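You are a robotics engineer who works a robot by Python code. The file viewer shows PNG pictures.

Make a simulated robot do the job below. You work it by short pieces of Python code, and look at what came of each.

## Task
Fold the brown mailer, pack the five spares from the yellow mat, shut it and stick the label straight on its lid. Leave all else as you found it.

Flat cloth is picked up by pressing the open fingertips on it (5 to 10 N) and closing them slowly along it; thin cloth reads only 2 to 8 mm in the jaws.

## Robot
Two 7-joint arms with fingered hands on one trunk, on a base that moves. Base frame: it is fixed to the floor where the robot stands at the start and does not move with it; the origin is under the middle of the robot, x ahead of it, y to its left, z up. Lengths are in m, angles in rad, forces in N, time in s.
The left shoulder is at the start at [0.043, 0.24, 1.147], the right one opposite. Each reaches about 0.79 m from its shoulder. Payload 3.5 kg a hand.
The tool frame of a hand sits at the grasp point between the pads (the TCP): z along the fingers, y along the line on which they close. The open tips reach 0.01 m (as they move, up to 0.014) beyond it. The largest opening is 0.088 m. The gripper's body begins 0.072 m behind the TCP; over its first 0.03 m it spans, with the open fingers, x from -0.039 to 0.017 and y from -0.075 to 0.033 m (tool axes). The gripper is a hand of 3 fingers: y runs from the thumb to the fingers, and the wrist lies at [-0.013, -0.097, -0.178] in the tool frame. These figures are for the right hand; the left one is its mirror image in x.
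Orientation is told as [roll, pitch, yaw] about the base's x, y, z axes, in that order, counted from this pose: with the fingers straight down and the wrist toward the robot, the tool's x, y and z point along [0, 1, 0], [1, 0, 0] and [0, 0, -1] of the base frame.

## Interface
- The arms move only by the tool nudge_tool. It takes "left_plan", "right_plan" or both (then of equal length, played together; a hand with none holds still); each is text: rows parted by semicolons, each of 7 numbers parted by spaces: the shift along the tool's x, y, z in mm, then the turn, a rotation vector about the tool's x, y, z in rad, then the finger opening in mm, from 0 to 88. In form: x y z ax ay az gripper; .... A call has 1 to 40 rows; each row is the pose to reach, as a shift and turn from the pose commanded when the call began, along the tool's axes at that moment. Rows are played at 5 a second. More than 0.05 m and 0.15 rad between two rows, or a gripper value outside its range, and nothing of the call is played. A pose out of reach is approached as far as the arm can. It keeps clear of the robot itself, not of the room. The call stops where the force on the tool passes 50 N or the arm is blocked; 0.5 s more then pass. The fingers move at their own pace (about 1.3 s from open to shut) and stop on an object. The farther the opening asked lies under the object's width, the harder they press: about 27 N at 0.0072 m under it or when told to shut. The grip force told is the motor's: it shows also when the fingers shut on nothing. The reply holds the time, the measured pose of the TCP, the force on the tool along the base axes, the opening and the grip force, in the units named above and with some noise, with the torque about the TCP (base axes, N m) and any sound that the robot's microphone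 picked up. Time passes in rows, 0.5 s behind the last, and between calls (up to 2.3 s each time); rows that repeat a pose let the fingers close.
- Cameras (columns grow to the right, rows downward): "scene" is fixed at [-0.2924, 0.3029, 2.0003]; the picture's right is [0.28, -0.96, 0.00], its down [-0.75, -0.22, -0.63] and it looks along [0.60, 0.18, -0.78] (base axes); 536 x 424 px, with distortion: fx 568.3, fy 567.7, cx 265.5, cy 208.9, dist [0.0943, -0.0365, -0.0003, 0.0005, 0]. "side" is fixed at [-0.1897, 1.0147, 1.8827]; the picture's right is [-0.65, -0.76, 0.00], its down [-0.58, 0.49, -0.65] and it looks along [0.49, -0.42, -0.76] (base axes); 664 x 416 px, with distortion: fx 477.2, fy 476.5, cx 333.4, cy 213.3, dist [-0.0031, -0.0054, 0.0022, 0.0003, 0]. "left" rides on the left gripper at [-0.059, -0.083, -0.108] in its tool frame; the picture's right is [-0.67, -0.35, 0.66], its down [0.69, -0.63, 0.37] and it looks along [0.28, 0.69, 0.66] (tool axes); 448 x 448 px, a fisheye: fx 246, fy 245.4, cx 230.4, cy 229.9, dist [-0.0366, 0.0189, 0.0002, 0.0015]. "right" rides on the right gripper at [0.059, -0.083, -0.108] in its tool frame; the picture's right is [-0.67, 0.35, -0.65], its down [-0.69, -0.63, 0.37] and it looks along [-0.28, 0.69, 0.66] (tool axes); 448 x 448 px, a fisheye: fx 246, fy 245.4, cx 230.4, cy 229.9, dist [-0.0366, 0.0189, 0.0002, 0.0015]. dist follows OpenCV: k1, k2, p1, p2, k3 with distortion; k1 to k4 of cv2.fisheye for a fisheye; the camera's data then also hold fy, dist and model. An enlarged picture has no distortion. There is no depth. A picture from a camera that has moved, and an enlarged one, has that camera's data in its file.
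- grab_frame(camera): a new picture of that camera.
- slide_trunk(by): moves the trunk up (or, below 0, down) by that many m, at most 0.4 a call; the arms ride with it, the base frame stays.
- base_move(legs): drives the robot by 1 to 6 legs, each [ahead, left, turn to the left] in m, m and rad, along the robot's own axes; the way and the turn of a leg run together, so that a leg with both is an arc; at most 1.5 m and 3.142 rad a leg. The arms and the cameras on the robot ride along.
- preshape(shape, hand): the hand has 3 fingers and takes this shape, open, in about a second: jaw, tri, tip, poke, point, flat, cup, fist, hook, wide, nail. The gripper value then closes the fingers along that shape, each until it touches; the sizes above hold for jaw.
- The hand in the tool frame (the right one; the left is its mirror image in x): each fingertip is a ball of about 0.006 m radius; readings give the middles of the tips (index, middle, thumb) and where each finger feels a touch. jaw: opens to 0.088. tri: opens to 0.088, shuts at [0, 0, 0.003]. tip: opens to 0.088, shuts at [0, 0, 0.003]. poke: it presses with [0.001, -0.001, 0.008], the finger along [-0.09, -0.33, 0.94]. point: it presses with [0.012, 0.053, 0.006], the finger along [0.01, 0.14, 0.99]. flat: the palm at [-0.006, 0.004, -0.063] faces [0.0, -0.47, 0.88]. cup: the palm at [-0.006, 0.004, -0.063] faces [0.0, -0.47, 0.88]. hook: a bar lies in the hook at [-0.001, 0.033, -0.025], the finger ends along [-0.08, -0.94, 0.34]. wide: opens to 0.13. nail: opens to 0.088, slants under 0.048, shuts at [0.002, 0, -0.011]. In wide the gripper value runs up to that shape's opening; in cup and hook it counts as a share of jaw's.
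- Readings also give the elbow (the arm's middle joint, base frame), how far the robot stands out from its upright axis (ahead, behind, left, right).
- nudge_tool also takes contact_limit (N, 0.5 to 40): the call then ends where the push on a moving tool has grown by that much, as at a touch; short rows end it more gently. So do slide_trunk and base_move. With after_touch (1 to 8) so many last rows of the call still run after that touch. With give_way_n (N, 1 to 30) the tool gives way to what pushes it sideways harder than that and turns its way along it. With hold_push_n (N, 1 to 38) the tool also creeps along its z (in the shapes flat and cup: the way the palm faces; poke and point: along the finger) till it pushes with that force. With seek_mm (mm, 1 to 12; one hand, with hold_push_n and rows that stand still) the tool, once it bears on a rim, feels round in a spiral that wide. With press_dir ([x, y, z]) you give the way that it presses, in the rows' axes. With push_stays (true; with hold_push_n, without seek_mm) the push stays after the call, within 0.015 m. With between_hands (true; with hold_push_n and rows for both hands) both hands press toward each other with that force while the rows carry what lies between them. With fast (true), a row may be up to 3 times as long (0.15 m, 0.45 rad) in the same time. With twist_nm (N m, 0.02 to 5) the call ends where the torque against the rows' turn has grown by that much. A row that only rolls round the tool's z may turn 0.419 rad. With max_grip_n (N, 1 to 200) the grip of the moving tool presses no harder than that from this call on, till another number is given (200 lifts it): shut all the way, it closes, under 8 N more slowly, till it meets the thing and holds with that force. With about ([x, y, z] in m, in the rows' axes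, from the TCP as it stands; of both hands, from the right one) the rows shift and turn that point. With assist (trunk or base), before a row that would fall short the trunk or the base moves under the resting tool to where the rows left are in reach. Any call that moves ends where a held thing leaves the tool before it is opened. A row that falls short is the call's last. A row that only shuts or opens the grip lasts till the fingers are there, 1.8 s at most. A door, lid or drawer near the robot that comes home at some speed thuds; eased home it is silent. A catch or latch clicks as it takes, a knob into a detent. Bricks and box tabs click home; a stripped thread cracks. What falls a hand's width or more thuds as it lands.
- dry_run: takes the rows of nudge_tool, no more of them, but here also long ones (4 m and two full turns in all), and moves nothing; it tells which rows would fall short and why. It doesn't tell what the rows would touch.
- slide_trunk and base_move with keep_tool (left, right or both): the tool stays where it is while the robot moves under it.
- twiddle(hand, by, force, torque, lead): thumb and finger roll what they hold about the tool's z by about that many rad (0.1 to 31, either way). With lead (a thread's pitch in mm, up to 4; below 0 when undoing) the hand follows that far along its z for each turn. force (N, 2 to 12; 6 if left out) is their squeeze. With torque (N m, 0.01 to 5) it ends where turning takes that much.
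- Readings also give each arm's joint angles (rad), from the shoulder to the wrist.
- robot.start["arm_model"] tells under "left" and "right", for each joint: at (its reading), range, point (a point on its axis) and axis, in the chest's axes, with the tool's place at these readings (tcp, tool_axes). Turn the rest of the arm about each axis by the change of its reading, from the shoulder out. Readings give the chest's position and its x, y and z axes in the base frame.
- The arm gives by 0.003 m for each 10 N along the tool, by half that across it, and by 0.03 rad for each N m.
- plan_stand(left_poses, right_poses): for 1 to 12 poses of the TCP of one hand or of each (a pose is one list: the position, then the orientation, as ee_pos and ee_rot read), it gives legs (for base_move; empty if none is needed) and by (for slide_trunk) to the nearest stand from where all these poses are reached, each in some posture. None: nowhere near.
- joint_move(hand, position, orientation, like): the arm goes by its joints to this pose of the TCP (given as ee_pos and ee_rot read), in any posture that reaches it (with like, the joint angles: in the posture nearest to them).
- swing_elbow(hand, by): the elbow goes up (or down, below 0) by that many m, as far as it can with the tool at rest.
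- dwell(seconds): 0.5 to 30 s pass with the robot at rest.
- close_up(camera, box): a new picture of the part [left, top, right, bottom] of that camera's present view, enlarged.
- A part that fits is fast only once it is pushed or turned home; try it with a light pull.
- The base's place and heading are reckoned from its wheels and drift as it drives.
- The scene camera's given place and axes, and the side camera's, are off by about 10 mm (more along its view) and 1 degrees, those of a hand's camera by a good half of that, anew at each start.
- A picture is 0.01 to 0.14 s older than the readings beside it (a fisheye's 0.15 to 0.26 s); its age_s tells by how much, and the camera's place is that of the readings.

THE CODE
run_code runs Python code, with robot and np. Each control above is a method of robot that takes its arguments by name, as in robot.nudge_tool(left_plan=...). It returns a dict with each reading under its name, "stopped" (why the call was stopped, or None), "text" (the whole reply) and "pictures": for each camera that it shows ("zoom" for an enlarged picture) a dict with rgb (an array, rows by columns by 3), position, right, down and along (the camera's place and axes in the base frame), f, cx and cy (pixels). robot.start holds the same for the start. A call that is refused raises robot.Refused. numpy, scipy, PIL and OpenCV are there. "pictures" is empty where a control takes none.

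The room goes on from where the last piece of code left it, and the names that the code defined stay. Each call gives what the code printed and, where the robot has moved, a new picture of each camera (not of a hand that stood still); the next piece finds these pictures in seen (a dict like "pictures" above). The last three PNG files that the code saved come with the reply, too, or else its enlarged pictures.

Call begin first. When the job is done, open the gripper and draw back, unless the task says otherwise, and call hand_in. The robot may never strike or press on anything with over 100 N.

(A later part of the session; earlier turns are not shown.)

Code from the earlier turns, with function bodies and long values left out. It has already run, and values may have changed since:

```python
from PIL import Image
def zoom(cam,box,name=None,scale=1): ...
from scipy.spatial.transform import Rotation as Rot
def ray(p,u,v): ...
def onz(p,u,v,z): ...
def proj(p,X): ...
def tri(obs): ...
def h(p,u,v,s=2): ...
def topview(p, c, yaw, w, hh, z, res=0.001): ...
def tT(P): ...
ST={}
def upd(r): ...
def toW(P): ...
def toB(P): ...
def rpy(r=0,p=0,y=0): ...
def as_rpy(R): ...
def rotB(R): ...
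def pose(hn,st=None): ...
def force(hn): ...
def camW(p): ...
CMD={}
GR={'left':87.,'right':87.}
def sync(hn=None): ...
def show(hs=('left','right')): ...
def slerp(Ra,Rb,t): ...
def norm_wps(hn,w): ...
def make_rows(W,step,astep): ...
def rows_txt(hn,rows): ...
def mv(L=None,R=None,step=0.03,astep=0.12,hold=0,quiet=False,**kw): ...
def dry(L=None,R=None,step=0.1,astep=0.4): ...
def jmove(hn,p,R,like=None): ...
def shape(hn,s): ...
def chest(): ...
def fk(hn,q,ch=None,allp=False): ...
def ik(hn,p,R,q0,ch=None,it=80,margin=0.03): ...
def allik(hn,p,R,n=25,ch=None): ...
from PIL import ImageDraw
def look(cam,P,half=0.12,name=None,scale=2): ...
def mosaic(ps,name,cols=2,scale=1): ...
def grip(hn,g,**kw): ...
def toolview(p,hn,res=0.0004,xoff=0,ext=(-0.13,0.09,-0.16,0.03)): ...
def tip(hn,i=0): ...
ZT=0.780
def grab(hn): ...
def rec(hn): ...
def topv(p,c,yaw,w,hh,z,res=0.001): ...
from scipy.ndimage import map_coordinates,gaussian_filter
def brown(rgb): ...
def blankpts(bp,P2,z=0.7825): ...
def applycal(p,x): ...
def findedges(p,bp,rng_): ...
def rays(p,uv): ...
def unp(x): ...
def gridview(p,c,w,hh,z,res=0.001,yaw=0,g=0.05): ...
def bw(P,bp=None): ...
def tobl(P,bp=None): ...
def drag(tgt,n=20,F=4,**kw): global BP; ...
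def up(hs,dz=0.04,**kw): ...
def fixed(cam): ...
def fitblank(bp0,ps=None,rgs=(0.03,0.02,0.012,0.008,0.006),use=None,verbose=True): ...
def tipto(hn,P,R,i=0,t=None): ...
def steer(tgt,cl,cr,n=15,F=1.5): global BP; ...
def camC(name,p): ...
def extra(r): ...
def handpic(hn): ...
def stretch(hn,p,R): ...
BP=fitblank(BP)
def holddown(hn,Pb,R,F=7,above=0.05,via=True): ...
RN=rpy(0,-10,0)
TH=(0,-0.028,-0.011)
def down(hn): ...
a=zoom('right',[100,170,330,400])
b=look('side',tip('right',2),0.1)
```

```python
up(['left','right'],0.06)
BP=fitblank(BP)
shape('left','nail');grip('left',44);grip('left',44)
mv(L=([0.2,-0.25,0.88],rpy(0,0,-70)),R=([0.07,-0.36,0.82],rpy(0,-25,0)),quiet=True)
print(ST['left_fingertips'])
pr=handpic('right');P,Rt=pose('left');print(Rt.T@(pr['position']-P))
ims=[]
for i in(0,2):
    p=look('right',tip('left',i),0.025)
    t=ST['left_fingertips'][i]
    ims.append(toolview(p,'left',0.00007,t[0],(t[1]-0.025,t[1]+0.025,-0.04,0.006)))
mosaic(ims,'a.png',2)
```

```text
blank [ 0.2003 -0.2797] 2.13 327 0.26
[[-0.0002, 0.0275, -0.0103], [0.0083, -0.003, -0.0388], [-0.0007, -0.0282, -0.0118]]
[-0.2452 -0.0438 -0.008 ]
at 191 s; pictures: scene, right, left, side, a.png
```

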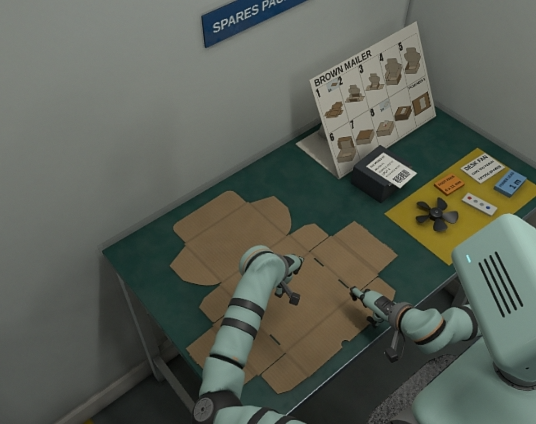

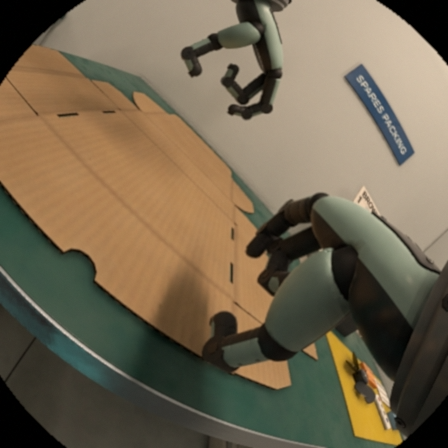

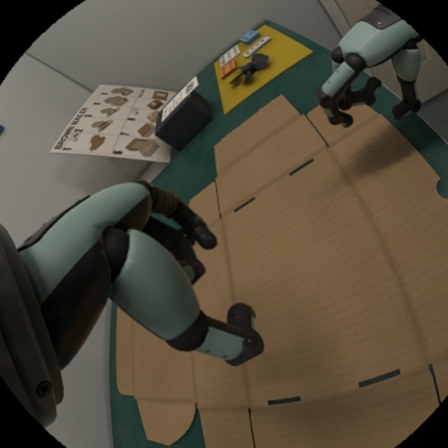

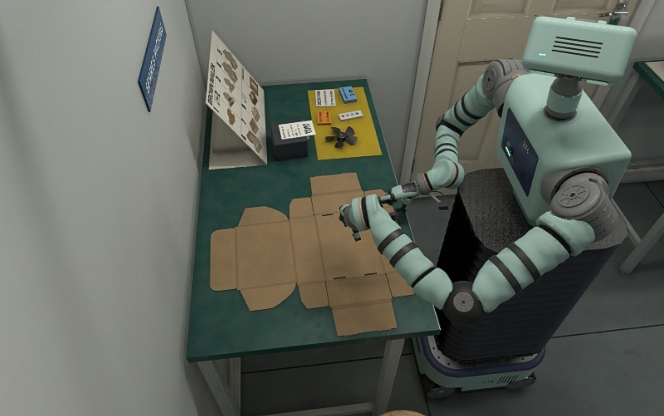

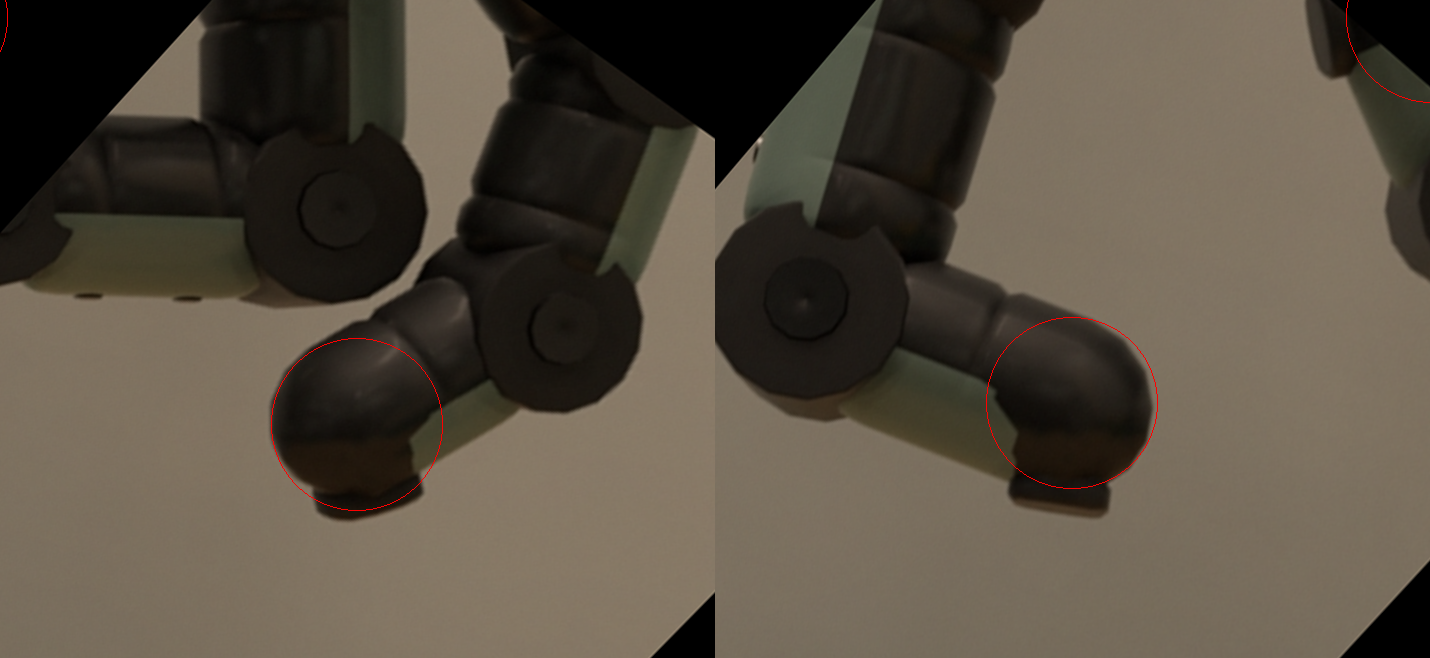

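```python
mv(L=([0.2,-0.1,0.86],rpy(0,0,0)),R=([0.15,-0.46,0.86],rpy(0,0,0)),quiet=True)
shape('left','point');shape('right','point')
def setfingers(cl,cr,RL,RR,F=1.5):
    mv(L=tipto('left',bw((*cl,0.04)),RL),R=tipto('right',bw((*cr,0.04)),RR),quiet=True)
    mv(L=tipto('left',bw((*cl,0.008)),RL),R=tipto('right',bw((*cr,0.008)),RR),step=0.015,quiet=True)
    r=mv(L=(None,),R=(None,),hold=8,hold_push_n=F,press_dir=[0,0,1],quiet=True)
    print(tobl(tip('left')),tobl(tip('right')))
setfingers((0.094,0.208),(0.094,-0.208),rpy(0,-5,0),rpy(0,-5,0))
steer([0.128,-0.27,0],(0.087,0.2025),(0.087,-0.2025),16)
up(['left','right'],0.06)
print(BP);BP=fitblank(BP)
Image.new('RGB',(8,8)).save('z.png')
```

```text
[0.0946 0.2085 0.0057] [ 0.0935 -0.2077  0.0043]
  >> left_touch: [[-0.0128, 0.0508, 0.0033], -, -] | right_touch: [[0.0135, 0.0509, 0.0032], -, -]
left p [ 0.1638 -0.0556  0.7787] rpy [ 0.1 -5.4 -0.2] F [1.6 0.1 2.5] w 0.0804 gf 0.1 point
right p [ 0.1651 -0.4841  0.7799] rpy [ 0.2 -5.3 -0.3] F [ 1.4 -1.4  3.7] w 0.0807 gf 0.1 point
[ 0.128 -0.27   0.   ]
blank [ 0.1308 -0.2696] 0.13 246 0.24
at 207 s; pictures: scene, right, left, side, z.png
```

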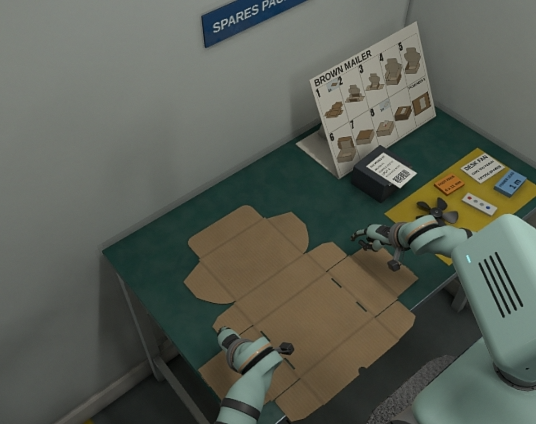

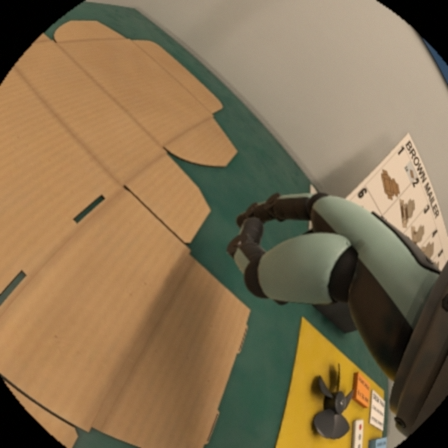

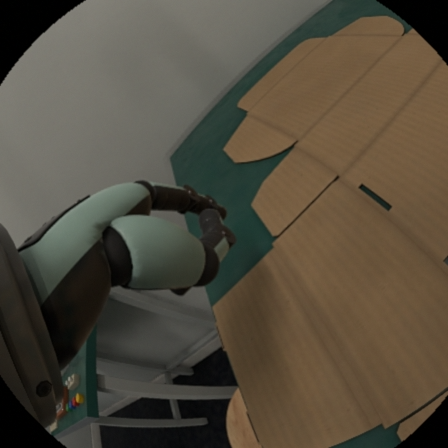

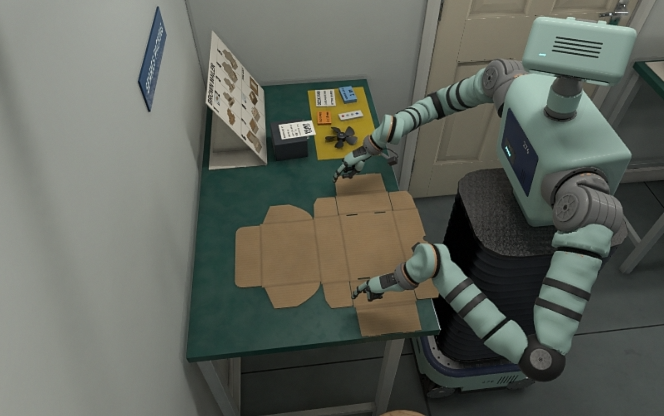

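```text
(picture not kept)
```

```python
r=upd(robot.base_move(legs=[[-0.09,0,0]]));extra(r);sync()
shape('right','nail');grip('right',44)
def arcpt(hb,dirv,r,th,off=0.009,hz=0.003):
    # point at radius r along a panel hinged at hb (bx,by) that lies along dirv when flat; off = distance on the outer side
    t=np.radians(th);d=np.array([dirv[0],dirv[1],0.]);z=np.array([0,0,1.])
    return np.array([hb[0],hb[1],hz])+r*(d*np.cos(t)+z*np.sin(t))+off*(d*np.sin(t)-z*np.cos(t))
RN=rpy(0,-25,15)
W=[tipto('right',bw((-0.174,-0.06,0.05)),RN,t=TH),tipto('right',bw((-0.174,-0.06,-0.008)),RN,t=TH),tipto('right',bw((-0.152,-0.06,-0.008)),RN,t=TH)]
W+=[tipto('right',bw(arcpt((-0.082,-0.06),(-1,0),0.069,th)),RN,t=TH) for th in (30,60,90,120)]
dry(R=W)
holddown('left',(0.0,0.07),rpy(0,0,-60),7,0.06)
dry(R=W)
```

```text
every row is in reach
right fingertips at the last pose, as now bent (base frame): [[0.4, 0.358, 0.87], [0.395, 0.318, 0.884], [0.384, 0.309, 0.846]]
  >> left_touch: [[-0.0047, 0.0013, 0.0099], -, -]
left p [ 0.1284 -0.1989  0.7908] rpy [ -0.2  -0.2 -60. ] F [-1.  -0.3  6.1] w 0.0 gf 0.0 poke
every row is in reach
right fingertips at the last pose, as now bent (base frame): [[0.4, 0.358, 0.87], [0.395, 0.318, 0.884], [0.384, 0.31, 0.846]]
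at 219 s; pictures: scene, right, left, side
```

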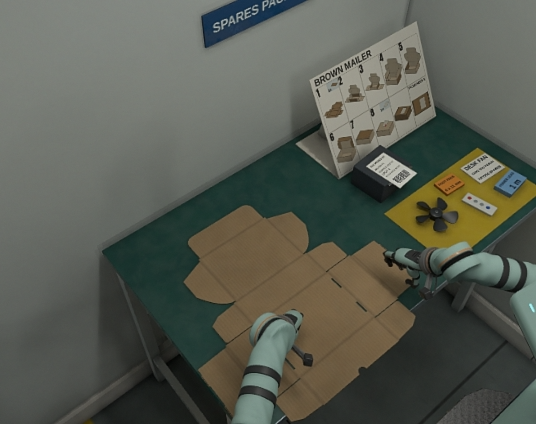

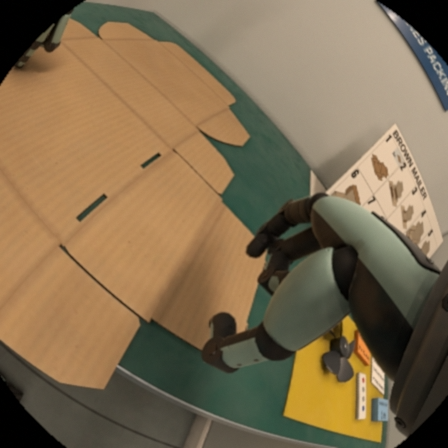

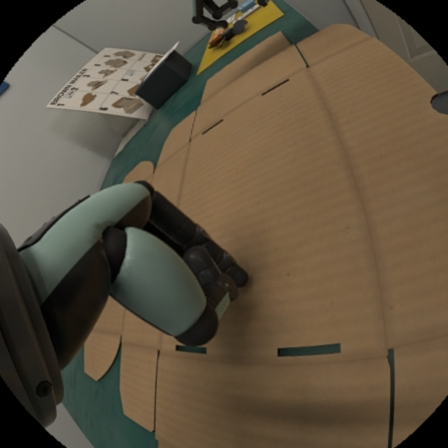

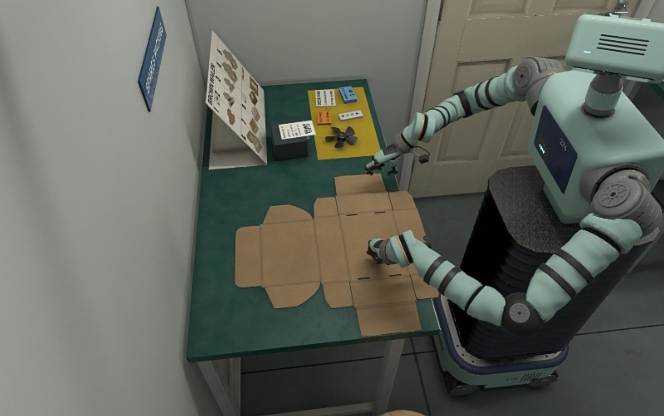

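```python
mv(R=W[0],quiet=True);mv(R=W[1:3],step=0.01,hold=2)
def sweep(hn,hb,dirv,r,ths,R,t,off=0.009,hold=3,step=0.008):
    k='L' if hn=='left' else 'R'
    for th in ths:
        rr=mv(**{k:tipto(hn,bw(arcpt(hb,dirv,r,th,off)),R,t=t)},step=step,hold=hold,quiet=True)
        print(th,force(hn).round(1),rr.get(hn+'_touch'))
sweep('right',(-0.082,-0.06),(-1,0),0.069,[5,15,25,35,45],RN,TH)
a=look('side',bw((-0.1,-0.03,0.03)),0.16,'a.png',1.5)
```

```text
>> left_touch: [[-0.0057, -0.0088, 0.0046], -, -]
right p [ 0.0061 -0.321   0.7742] rpy [  0.2 -24.9  15. ] F [ 0.1  0.3 -0.4] w 0.0434 gf 0.1 nail
5 [ 0.6  0.  -1.4] [None, None, [-0.0008, -0.0258, -0.016]]
15 [-0.4  0.2 -2.7] [None, None, [0.0012, -0.0263, -0.0147]]
25 [ 0.   0.5 -2.8] [None, None, [0.0006, -0.0252, -0.0146]]
35 [-1.7 -2.3 -3. ] [None, None, [0.0004, -0.0263, -0.0151]]
45 [-2.1 -2.5 -3. ] [None, None, [0.0006, -0.0253, -0.0138]]
at 231 s; pictures: scene, right, side, a.png
```

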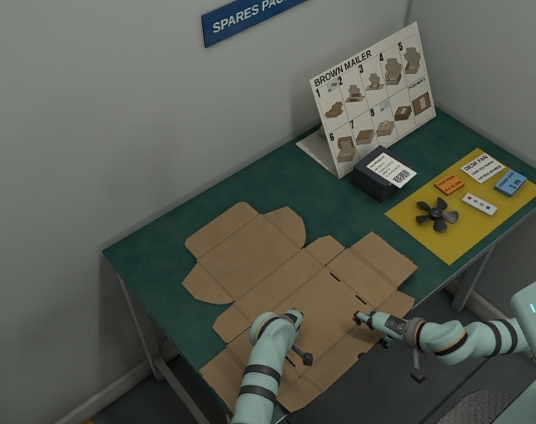

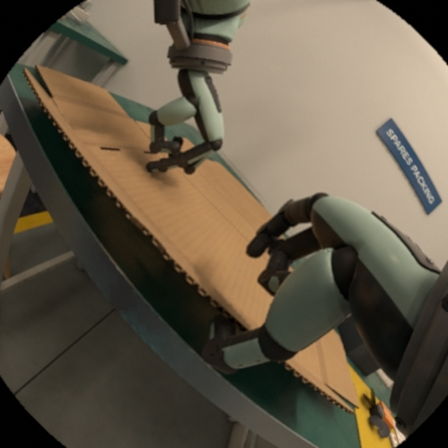

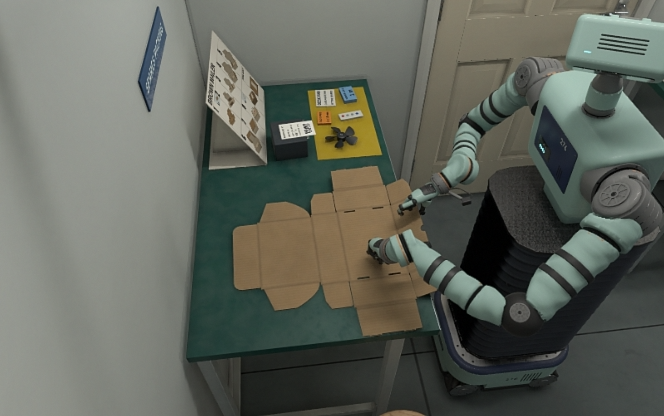

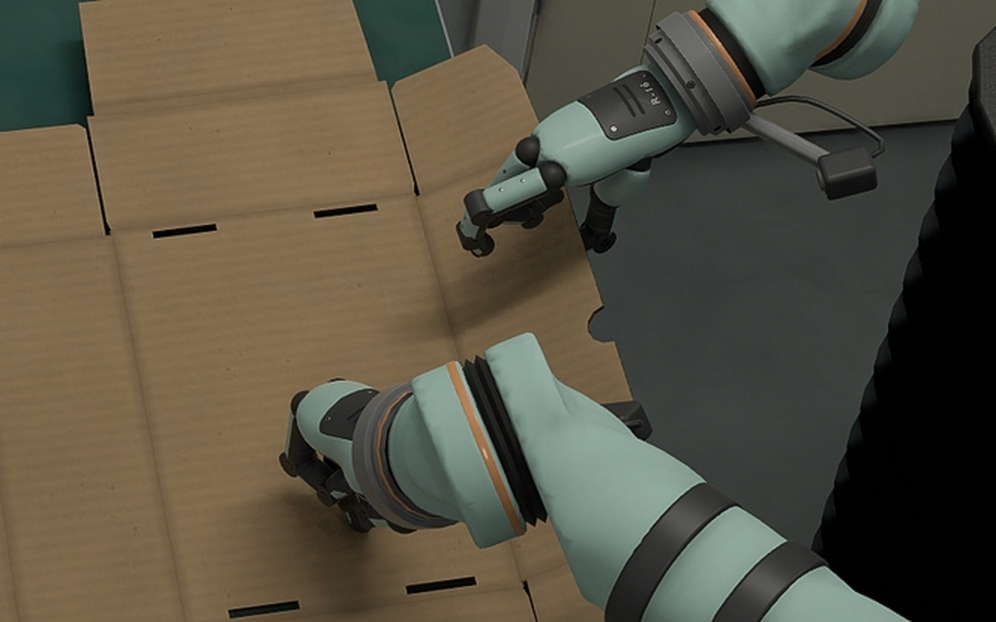

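```python
sweep('right',(-0.082,-0.06),(-1,0),0.069,[30,15,2],RN,TH,hold=2)
mv(R=[tipto('right',bw((-0.18,-0.06,-0.006)),RN,t=TH),tipto('right',bw((-0.2,-0.06,0.05)),RN,t=TH)],step=0.015,quiet=True)
up(['left'],0.05)
BP=fitblank(BP,use=range(0,12))
a=look('left',bw((-0.12,-0.03,0.0)),0.12);b=look('side',bw((-0.1,-0.03,0.03)),0.16)
mosaic([a,b],'a.png',2,1.5)
```

```text
30 [-0.7 -0.9 -2.2] [None, None, [0.0003, -0.026, -0.0148]]
15 [ 0.4 -0.7 -0.7] [None, None, [0.0, -0.025, -0.0163]]
2 [-0.1  1.   0.6] None
blank [ 0.134  -0.2711] 1.13 239 0.29
at 237 s; pictures: scene, right, left, side, a.png
```

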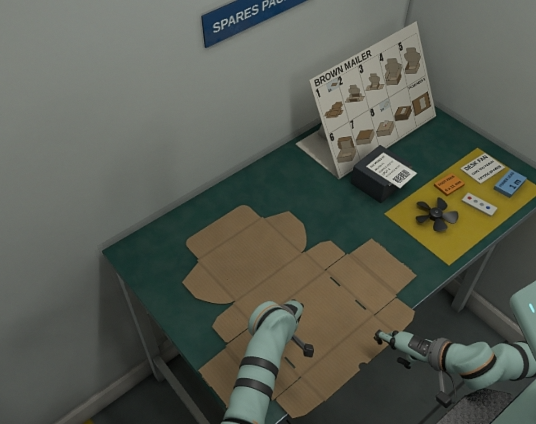

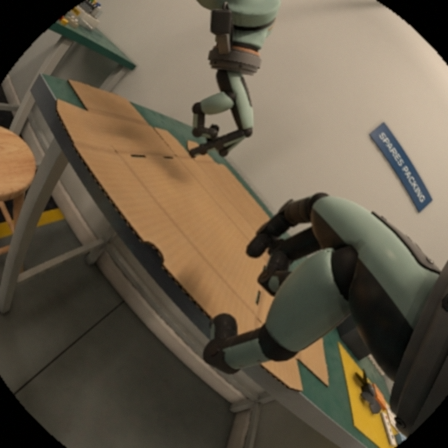

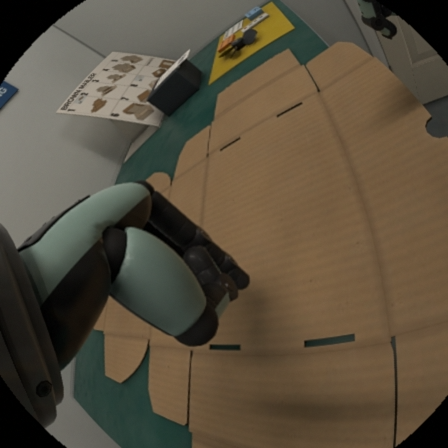

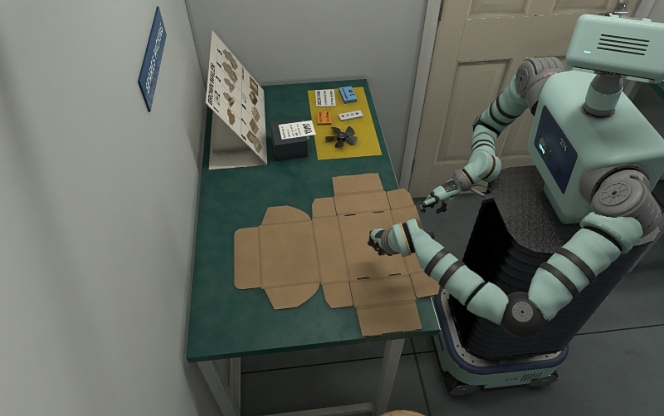

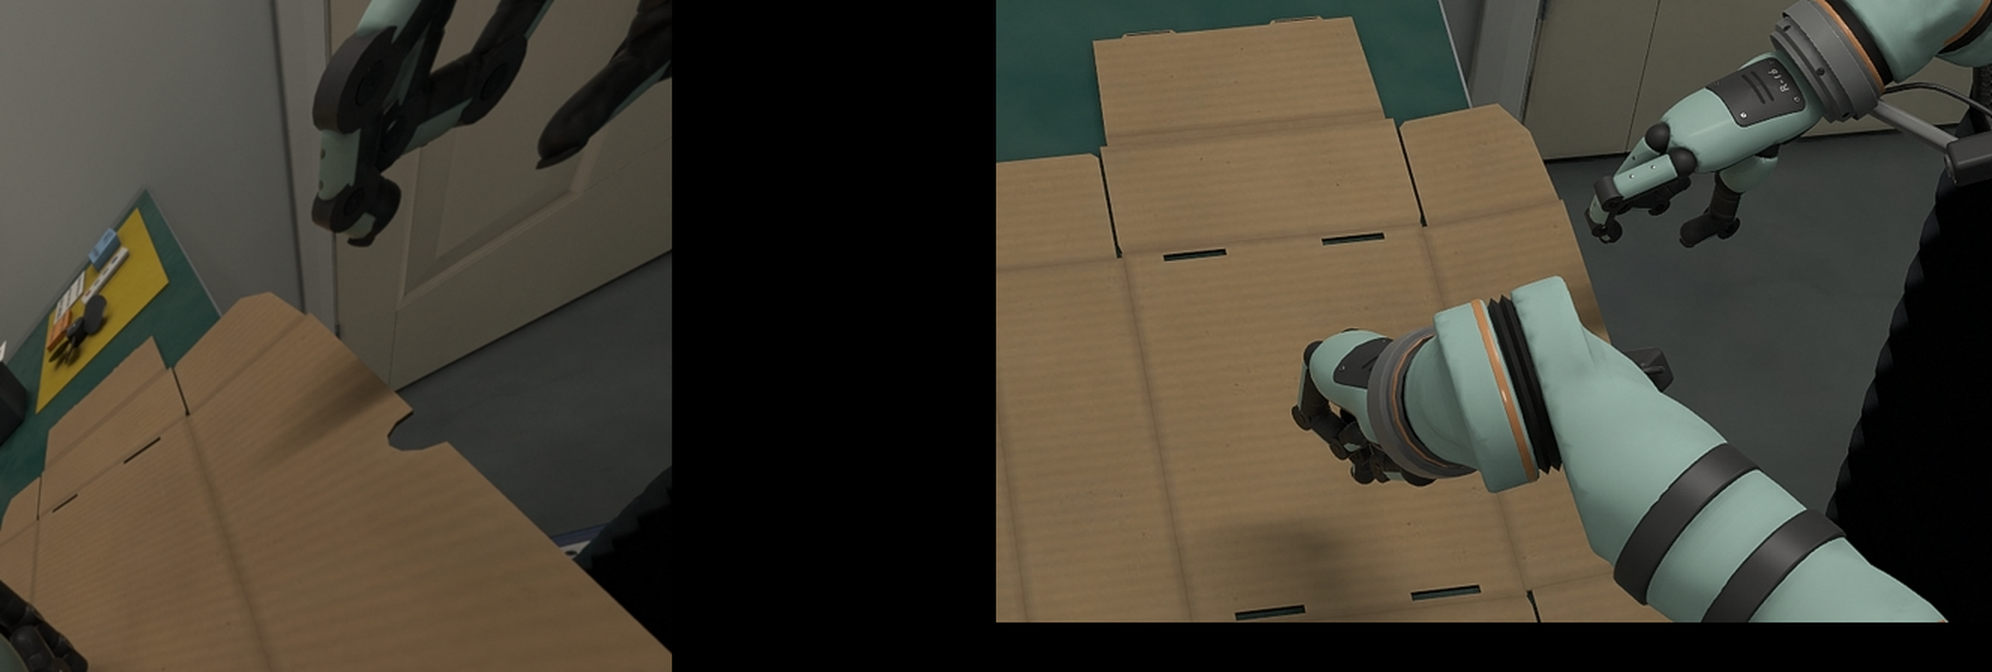

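```python
def hold3(hn,Pb,R,F=16,above=0.05,g=60,via=True):
    k='L' if hn=='left' else 'R'
    if ST[hn+'_shape']!='jaw': shape(hn,'jaw')
    if abs(GR[hn]-g)>2 or abs(ST[hn+'_gripper_width']*1000-g)>4: grip(hn,g)
    if via: mv(**{k:(bw((Pb[0],Pb[1],above)),R)},quiet=True)
    mv(**{k:(bw((Pb[0],Pb[1],0.016)),R)},step=0.02,quiet=True)
    return mv(**{k:(None,)},hold=8,hold_push_n=F,push_stays=True,press_dir=down(hn))
hold3('left',(0.012,0.035),rpy(0,0,-75),16,0.06)
print(ST['left_fingertips'])
mv(R=[tipto('right',bw((-0.176,-0.06,-0.006)),RN,t=TH),tipto('right',bw((-0.151,-0.06,-0.006)),RN,t=TH)],step=0.012,quiet=True)
sweep('right',(-0.082,-0.06),(-1,0),0.068,[10,20,30,40,50,60,70,80,90],RN,TH)
show()
a=look('side',bw((-0.1,-0.03,0.03)),0.16,'a.png',1.5)
```

```text
>> left_touch: [[-0.0082, 0.0373, 0.0102], [0.0071, 0.0342, 0.01], [-0.0035, -0.0387, 0.0097]]
left p [ 0.1455 -0.2369  0.7924] rpy [  0.2  -0.3 -74.9] F [-0.6  1.2 14.5] w 0.0574 gf 0.7 jaw
[[-0.0056, 0.0342, 0.0044], [0.01, 0.0337, 0.0029], [0.0003, -0.0348, 0.0024]]
10 [ 0.1 -0.3 -0.7] [None, None, [-0.0002, -0.0255, -0.0165]]
20 [ 0.2  0.5 -3. ] [None, None, [0.0001, -0.0248, -0.0146]]
30 [-1.2  0.2 -4.8] [None, None, [-0.0002, -0.0253, -0.0143]]
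40 [-1.4  1.2 -4.1] [None, None, [-0.0011, -0.0259, -0.0144]]
50 [-1.3 -1.3 -4.6] [None, None, [-0.0008, -0.025, -0.0128]]
60 [-2.7 -0.3 -3.1] [None, None, [-0.0015, -0.025, -0.0125]]
70 [-2.4  0.9 -2.9] [None, None, [-0.0011, -0.0244, -0.0112]]
80 [-3.1 -0.6 -2.4] [None, None, [-0.0021, -0.0249, -0.0052]]
90 [-3.3  1.7 -1.7] [None, None, [-0.0016, -0.0248, -0.0043]]
left p [ 0.1447 -0.2375  0.7923] rpy [  0.3   0.  -74.9] F [ 0.3 -0.8 16.4] w 0.0557 gf 0.5 jaw
right p [ 0.0753 -0.3258  0.853 ] rpy [ -0.1 -25.3  15. ] F [-3.3  1.7 -1.7] w 0.0439 gf 0.0 nail
at 256 s; pictures: scene, right, left, side, a.png
```

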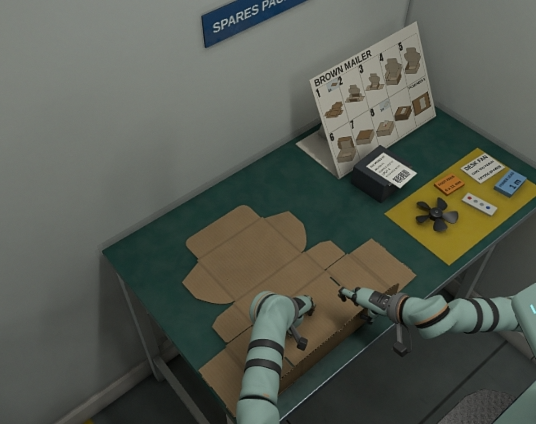

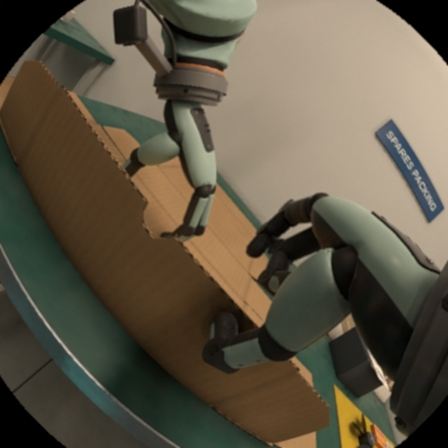

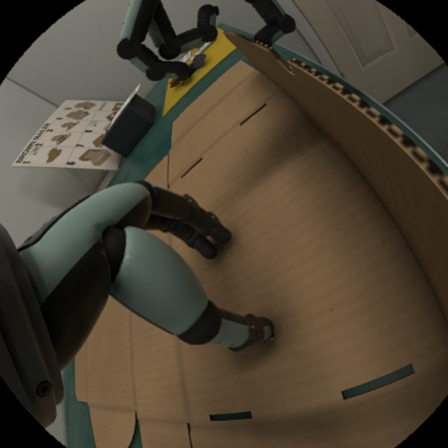

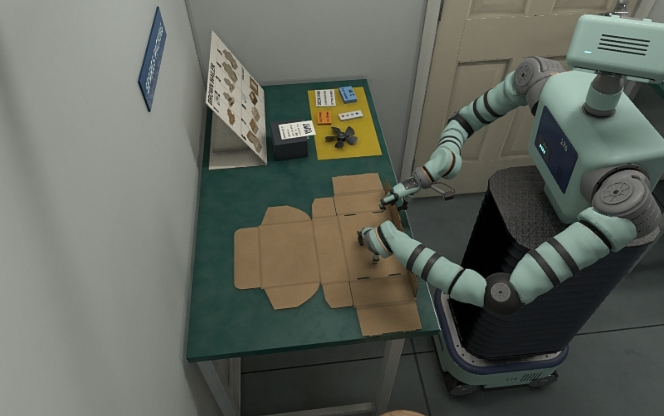

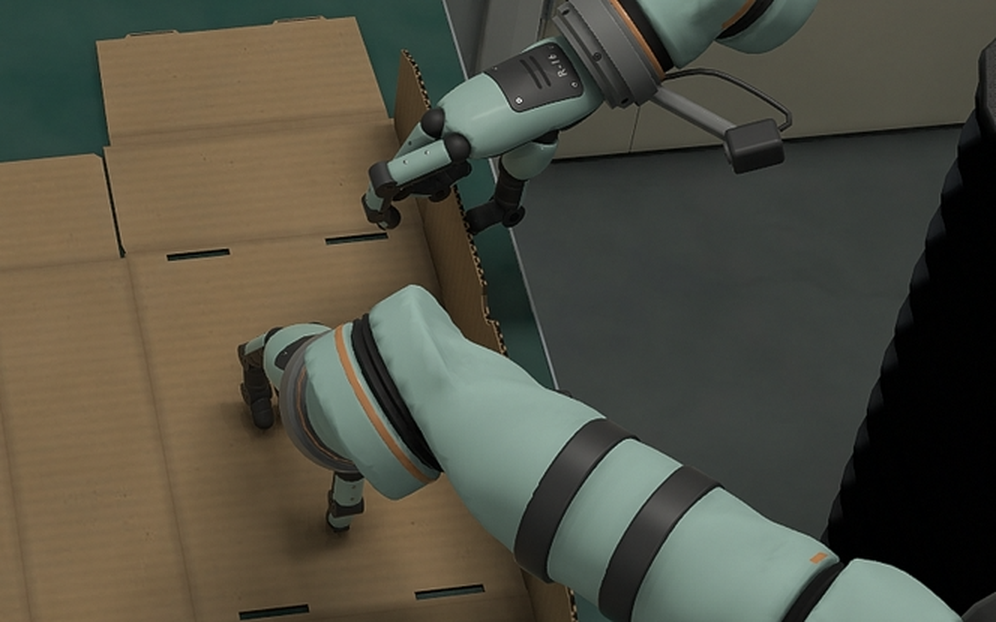

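```python
sweep('right',(-0.082,-0.06),(-1,0),0.066,[80,72,66,60,54,48],RN,TH)
# 3D model of the mailer
def mk(s):
    m=lambda P:[(x,y*s) for x,y in P]
    k='L' if s>0 else 'R'
    return {
    'earF'+k:('front',(-82,118.5*s),(-159,118.5*s),m([(-84.5,118.5),(-84.5,191),(-88,195),(-142,195),(-154,170),(-158,118.5)])),
    'earB'+k:('back',(82,118.5*s),(160,118.5*s),m([(84.5,118.5),(84.5,191),(88,195),(142,195),(154,170),(158,118.5)])),
    'side'+k:('base',(-82,118.5*s),(82,118.5*s),m([(-82.5,118.5),(-82.5,198.5),(82.5,198.5),(82.5,118.5)])),
    'spine'+k:('side'+k,(-82,198.5*s),(82,198.5*s),m([(-78.5,198.5),(-78.5,205),(78.5,205),(78.5,198.5)])),
    'inner'+k:('spine'+k,(-82,205*s),(82,205*s),m([(-78.5,205),(-76,281),(-58,281),(-57,284),(-29,284),(-28,281),(28,281),(29,284),(57,284),(58,281),(76,281),(78.5,205)])),
    'wing'+k:('lid',(162,110*s),(313,110*s),m([(162,110),(166,125),(180,143),(200,160),(230,178.5),(289,178.5),(313,110)]))}
PAN={'base':(None,None,None,[(-82,-118.5),(-82,118.5),(82,118.5),(82,-118.5)]),
 'front':('base',(-82,-118),(-82,118),[(-82,-118.5),(-159,-118.5),(-159,-10),(-149,0),(-159,10),(-159,118.5),(-82,118.5)]),
 'back':('base',(82,-118),(82,118),[(82,-118.5),(160.5,-118.5),(160.5,118.5),(82,118.5)]),
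 'lid':('back',(160.5,-110),(160.5,110),[(160.5,-110),(319.5,-110),(319.5,110),(160.5,110)]),
 'tuck':('lid',(319.5,-105),(319.5,105),[(319.5,-105),(372,-105),(386,-99),(392,-85),(392,85),(386,99),(372,105),(319.5,105)])}
PAN.update(mk(1));PAN.update(mk(-1))
ANG={k:0. for k in PAN}
HZ=0.0015
def ptf(k,A=None):
    A=A or ANG
    par,a,b,poly=PAN[k]
    if par is None: return np.eye(3),np.zeros(3)
    Rp,tp=ptf(par,A);a=np.r_[np.array(a)/1000,HZ];b=np.r_[np.array(b)/1000,HZ];ax=(b-a)/np.linalg.norm(b-a)
    c=np.r_[np.mean(poly,0)/1000,HZ]
    if np.cross(ax,c-a)[2]<0: ax=-ax
    Ri=Rot.from_rotvec(ax*np.radians(A[k])).as_matrix()
    return Rp@Ri,Rp@(a-Ri@a)+tp
def pp(k,x,y,z=HZ,A=None):
    Rr,t=ptf(k,A); return Rr@np.array([x,y,z])+t
def overlay(p,A=None,scale=1.5,keys=None,bp=None):
    im=Image.fromarray(p['rgb']);im=im.resize((int(im.width*scale),int(im.height*scale)),Image.LANCZOS);d=ImageDraw.Draw(im,'RGBA')
    for k in keys or PAN:
        Rr,t=ptf(k,A);poly=np.array(PAN[k][3])/1000;P=[]
        for i in range(len(poly)):
            for s in np.linspace(0,1,6)[:-1]: P.append(bw(Rr@np.r_[poly[i]*(1-s)+poly[(i+1)%len(poly)]*s,HZ]+t,bp))
        P=np.array(P+[P[0]])
        if ((P-p['position'])@p['along']).min()<0.01 and p.get('model')!='fisheye': continue
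        uv=(proj(p,P)+.5)*scale-.5;d.line([tuple(q) for q in uv],fill=(0,255,255,170),width=1)
    return np.array(im)
ANG['front']=62
a=look('side',bw((-0.06,0,0.03)),0.2);b=look('scene',bw((-0.06,0,0.03)),0.2)
mosaic([overlay(a),overlay(b)],'a.png',2)
```

```text
80 [-1.9  0.1  1.3] [None, None, [-0.0025, -0.0256, -0.0056]]
72 [-1.  -0.7  0.1] [None, None, [-0.001, -0.0233, -0.0112]]
66 [-1.5 -0.3  0.8] [None, None, [-0.0017, -0.0224, -0.0111]]
60 [-0.1 -0.6 -0.3] None
54 [ 0.3  0.3 -0.1] None
48 [ 0.2 -0.1 -0.4] None
at 262 s; pictures: scene, right, side, a.png
```

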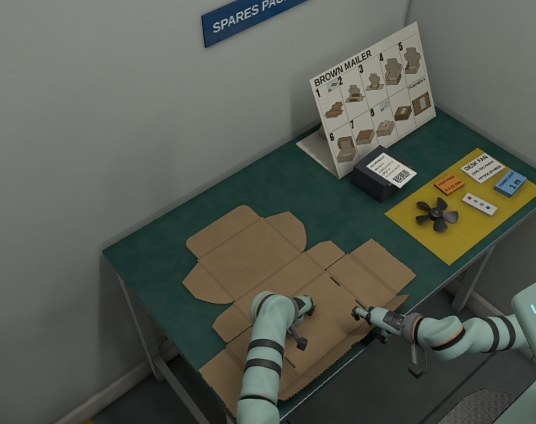

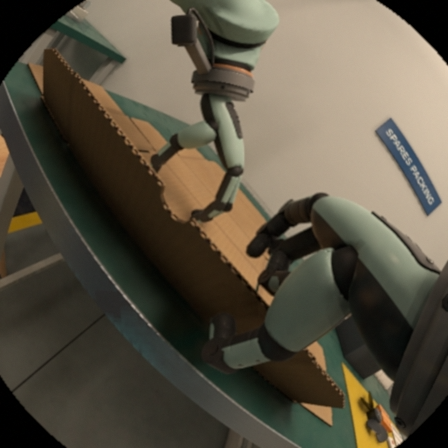

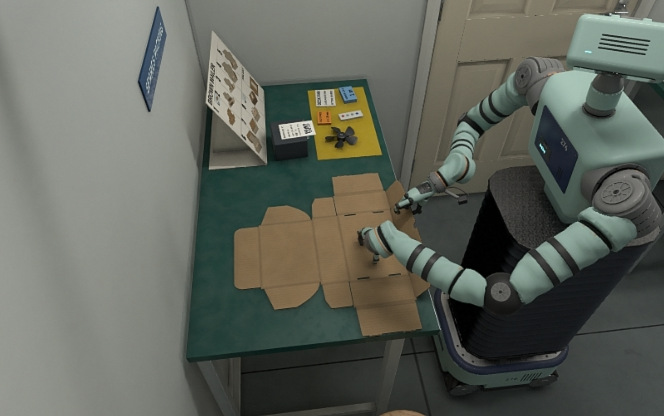

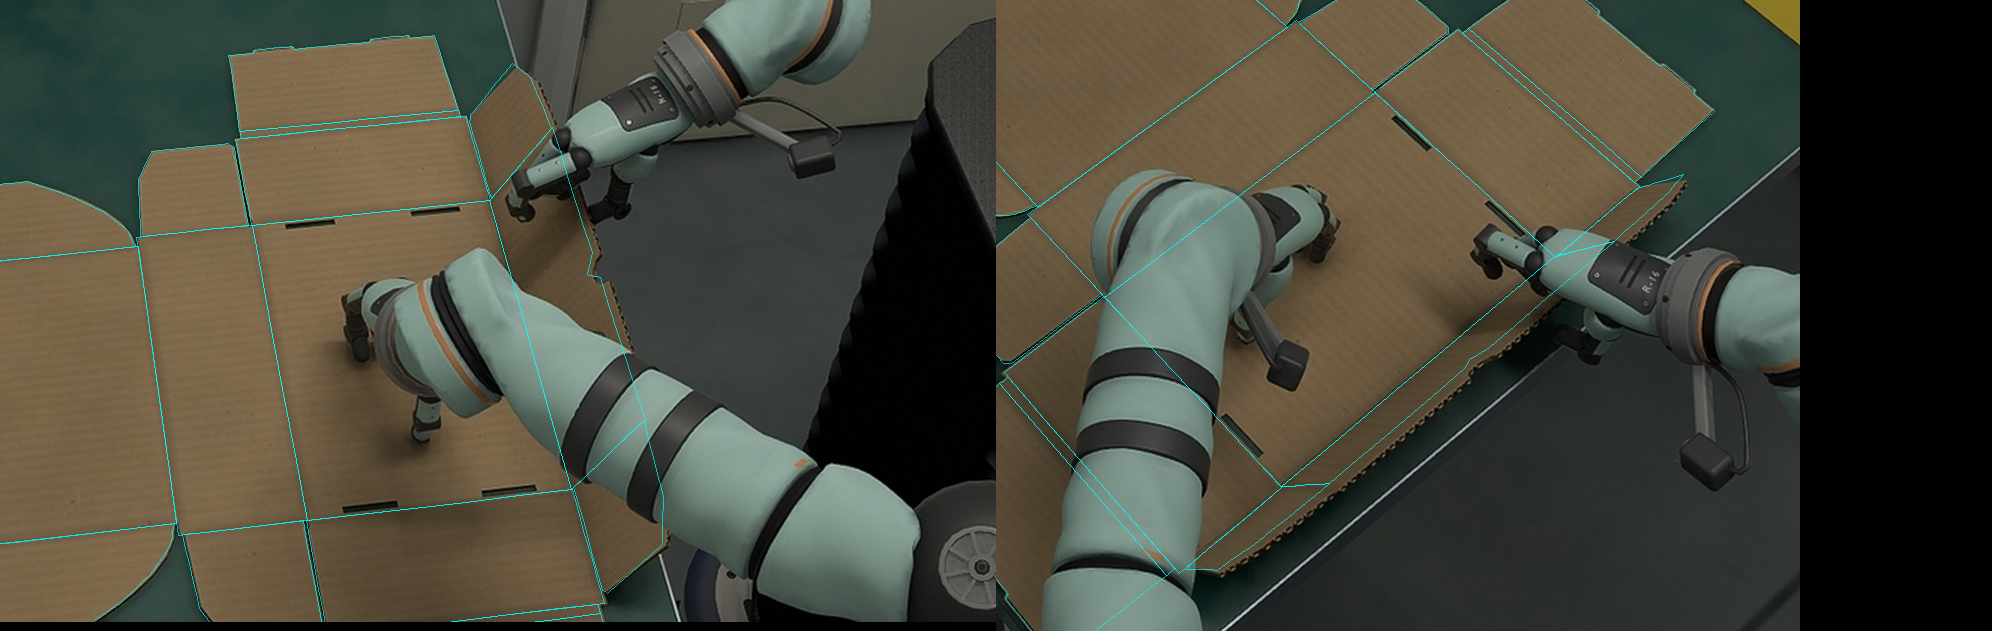

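```python
sweep('right',(-0.082,-0.06),(-1,0),0.066,[60,75,90,100,110,118],RN,TH,hold=2)
ANG['front']=118
a=look('side',bw((-0.06,0,0.03)),0.2);oa=overlay(a)
sweep('right',(-0.082,-0.06),(-1,0),0.066,[105,96,92,88,84,75],RN,TH,hold=2)
ANG['front']=88
a=look('side',bw((-0.06,0,0.03)),0.2)
mosaic([oa,overlay(a)],'a.png',2)
```

```text
60 [-0.5  0.6 -0.4] [None, None, [-0.0011, -0.0233, -0.0122]]
75 [-0.8  0.3 -1.3] [None, None, [-0.0011, -0.0235, -0.0112]]
90 [-2.2 -0.8 -1. ] [None, None, [-0.0024, -0.0263, -0.0044]]
100 [-3.5 -0.7 -1.2] [None, None, [-0.0023, -0.0256, -0.0041]]
110 [-3.1 -0.4 -0.5] [None, None, [-0.0031, -0.0251, -0.0031]]
118 [-2.3 -0.6  1.3] [None, None, [-0.0035, -0.0244, -0.0038]]
105 [-2.   0.5  0.8] [None, None, [-0.0017, -0.0253, -0.0036]]
96 [-1.4 -0.7  0.4] [None, None, [-0.0018, -0.0248, -0.0035]]
92 [-0.7  0.6  0. ] [None, None, [-0.002, -0.0256, -0.0042]]
88 [-0.3  0.3 -0.8] [None, None, [-0.004, -0.0259, -0.0058]]
84 [0.1 0.7 0.5] [None, None, [-0.0015, -0.0229, -0.0102]]
75 [-0.8 -0.8 -0.1] None
at 273 s; pictures: scene, right, side, a.png
```

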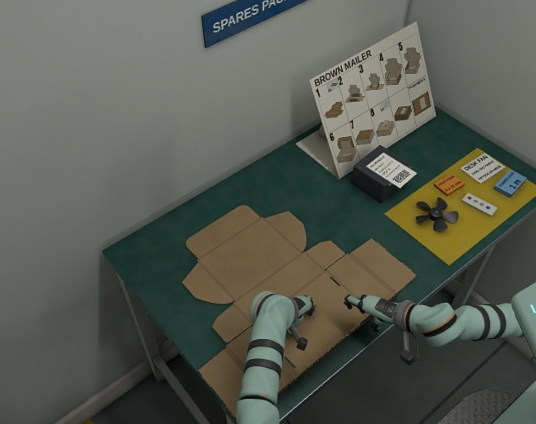

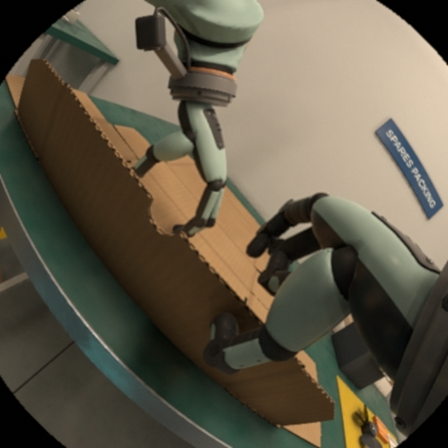

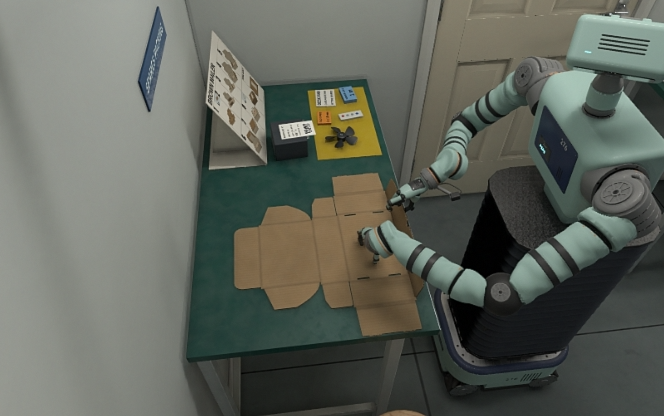

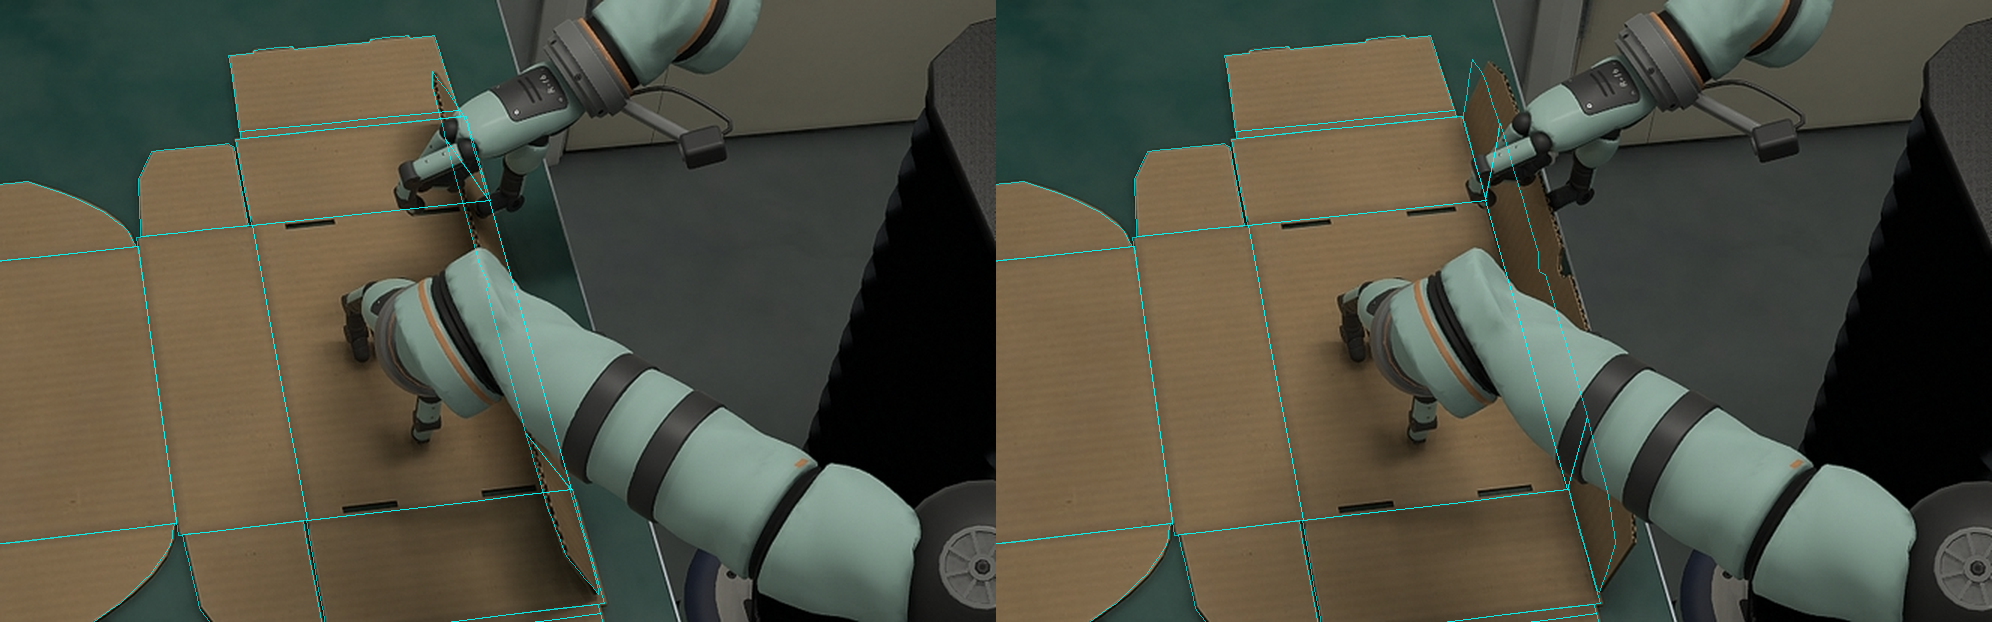

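```python
up(['left'],0.015)
hold3('left',(0.036,0.035),rpy(0,0,-75),16,via=False)
sweep('right',(-0.082,-0.06),(-1,0),0.066,[90,105,120,127,133],RN,TH,hold=2)
ANG['front']=133
a=look('side',bw((-0.06,0,0.03)),0.2);oa=overlay(a)
sweep('right',(-0.082,-0.06),(-1,0),0.066,[115,100,95,90,85,72],RN,TH,hold=2)
def edgescore(p,keys,A,bp=None):
    if 'gm' not in p:
        g=gaussian_filter(p['rgb'].astype(float),(0.7,0.7,0));p['gx']=np.gradient(g,axis=1);p['gy']=np.gradient(g,axis=0);p['gm']=1
    tot=0
    for k in keys:
        Rr,t=ptf(k,A);poly=np.array(PAN[k][3])/1000
        for i in range(len(poly)-1):
            a,b=poly[i],poly[i+1];n=max(2,int(np.linalg.norm(b-a)/0.003));s=np.linspace(0,1,n)[:,None]
            for z in(0,0.003):
                P=np.c_[a*(1-s)+b*s,np.full(n,z)]@Rr.T+t
                q=BP if bp is None else bp;c,sn=np.cos(q[2]),np.sin(q[2])
                uv=proj(p,np.c_[q[0]+P[:,0]*c-P[:,1]*sn,q[1]+P[:,0]*sn+P[:,1]*c,ZT+P[:,2]])
                tg=uv[-1]-uv[0];tg/=max(np.linalg.norm(tg),1e-6)
                ok=(uv[:,0]>1)&(uv[:,1]>1)&(uv[:,0]<p['rgb'].shape[1]-2)&(uv[:,1]<p['rgb'].shape[0]-2)
                u=np.round(uv[ok]).astype(int)
                gn=np.linalg.norm(p['gx'][u[:,1],u[:,0]]*(-tg[1])+p['gy'][u[:,1],u[:,0]]*tg[0],axis=1)
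                tot+=np.minimum(gn,20).sum()
    return tot
def scan(ps,k,lo,hi,keys=None,set_=True):
    ths=np.arange(lo,hi+.1,1.);sc=[]
    for th in ths:
        A=dict(ANG);A[k]=th;sc.append([edgescore(p,keys or [k],A) for p in ps])
    sc=gaussian_filter(np.array(sc),(1,0));best=ths[sc.sum(1).argmax()]
    print(k,'best',best,'per picture',ths[sc.argmax(0)])
    if set_: ANG[k]=float(best)
    return best
a=look('side',bw((-0.06,0,0.03)),0.2);b=look('scene',bw((-0.06,0,0.03)),0.2);c=handpic('left');d=handpic('right')
scan([a,b,c,d],'front',70,105,['front','earFL','earFR'])
mosaic([oa,overlay(a),overlay(b),overlay(d)],'a.png',2)
```

```text
>> left_touch: [-, [0.0083, 0.0348, 0.0102], [-0.0031, -0.041, 0.009]]
left p [ 0.1709 -0.2341  0.7925] rpy [  0.2  -0.3 -74.8] F [ 0.   1.6 16. ] w 0.0594 gf 0.1 jaw
90 [-0.7 -0.5 -1. ] [None, None, [-0.0024, -0.0252, -0.0041]]
105 [-2.3  0.7  0.1] [None, None, [-0.0014, -0.0256, -0.0039]]
120 [-3.1 -0.4  0.5] [None, None, [-0.0026, -0.0248, -0.0042]]
127 [-3.2  0.3  1.1] [None, None, [-0.0017, -0.0256, -0.0039]]
133 [-3.3  0.8  1.6] [None, None, [-0.0031, -0.0251, -0.0032]]
115 [-1.4 -1.5  1.6] [None, None, [-0.0031, -0.026, -0.004]]
100 [-0.6 -0.   1.3] [None, None, [-0.0029, -0.0254, -0.0036]]
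95 [0.5 0.2 0. ] None
90 [-0.2 -0.5  0.1] None
85 [ 0.7  0.7 -0.2] None
72 [-0.6 -0.2 -0.2] None
front best 93.0 per picture [92. 93. 93. 96.]
at 290 s; pictures: scene, left, side, a.png
```

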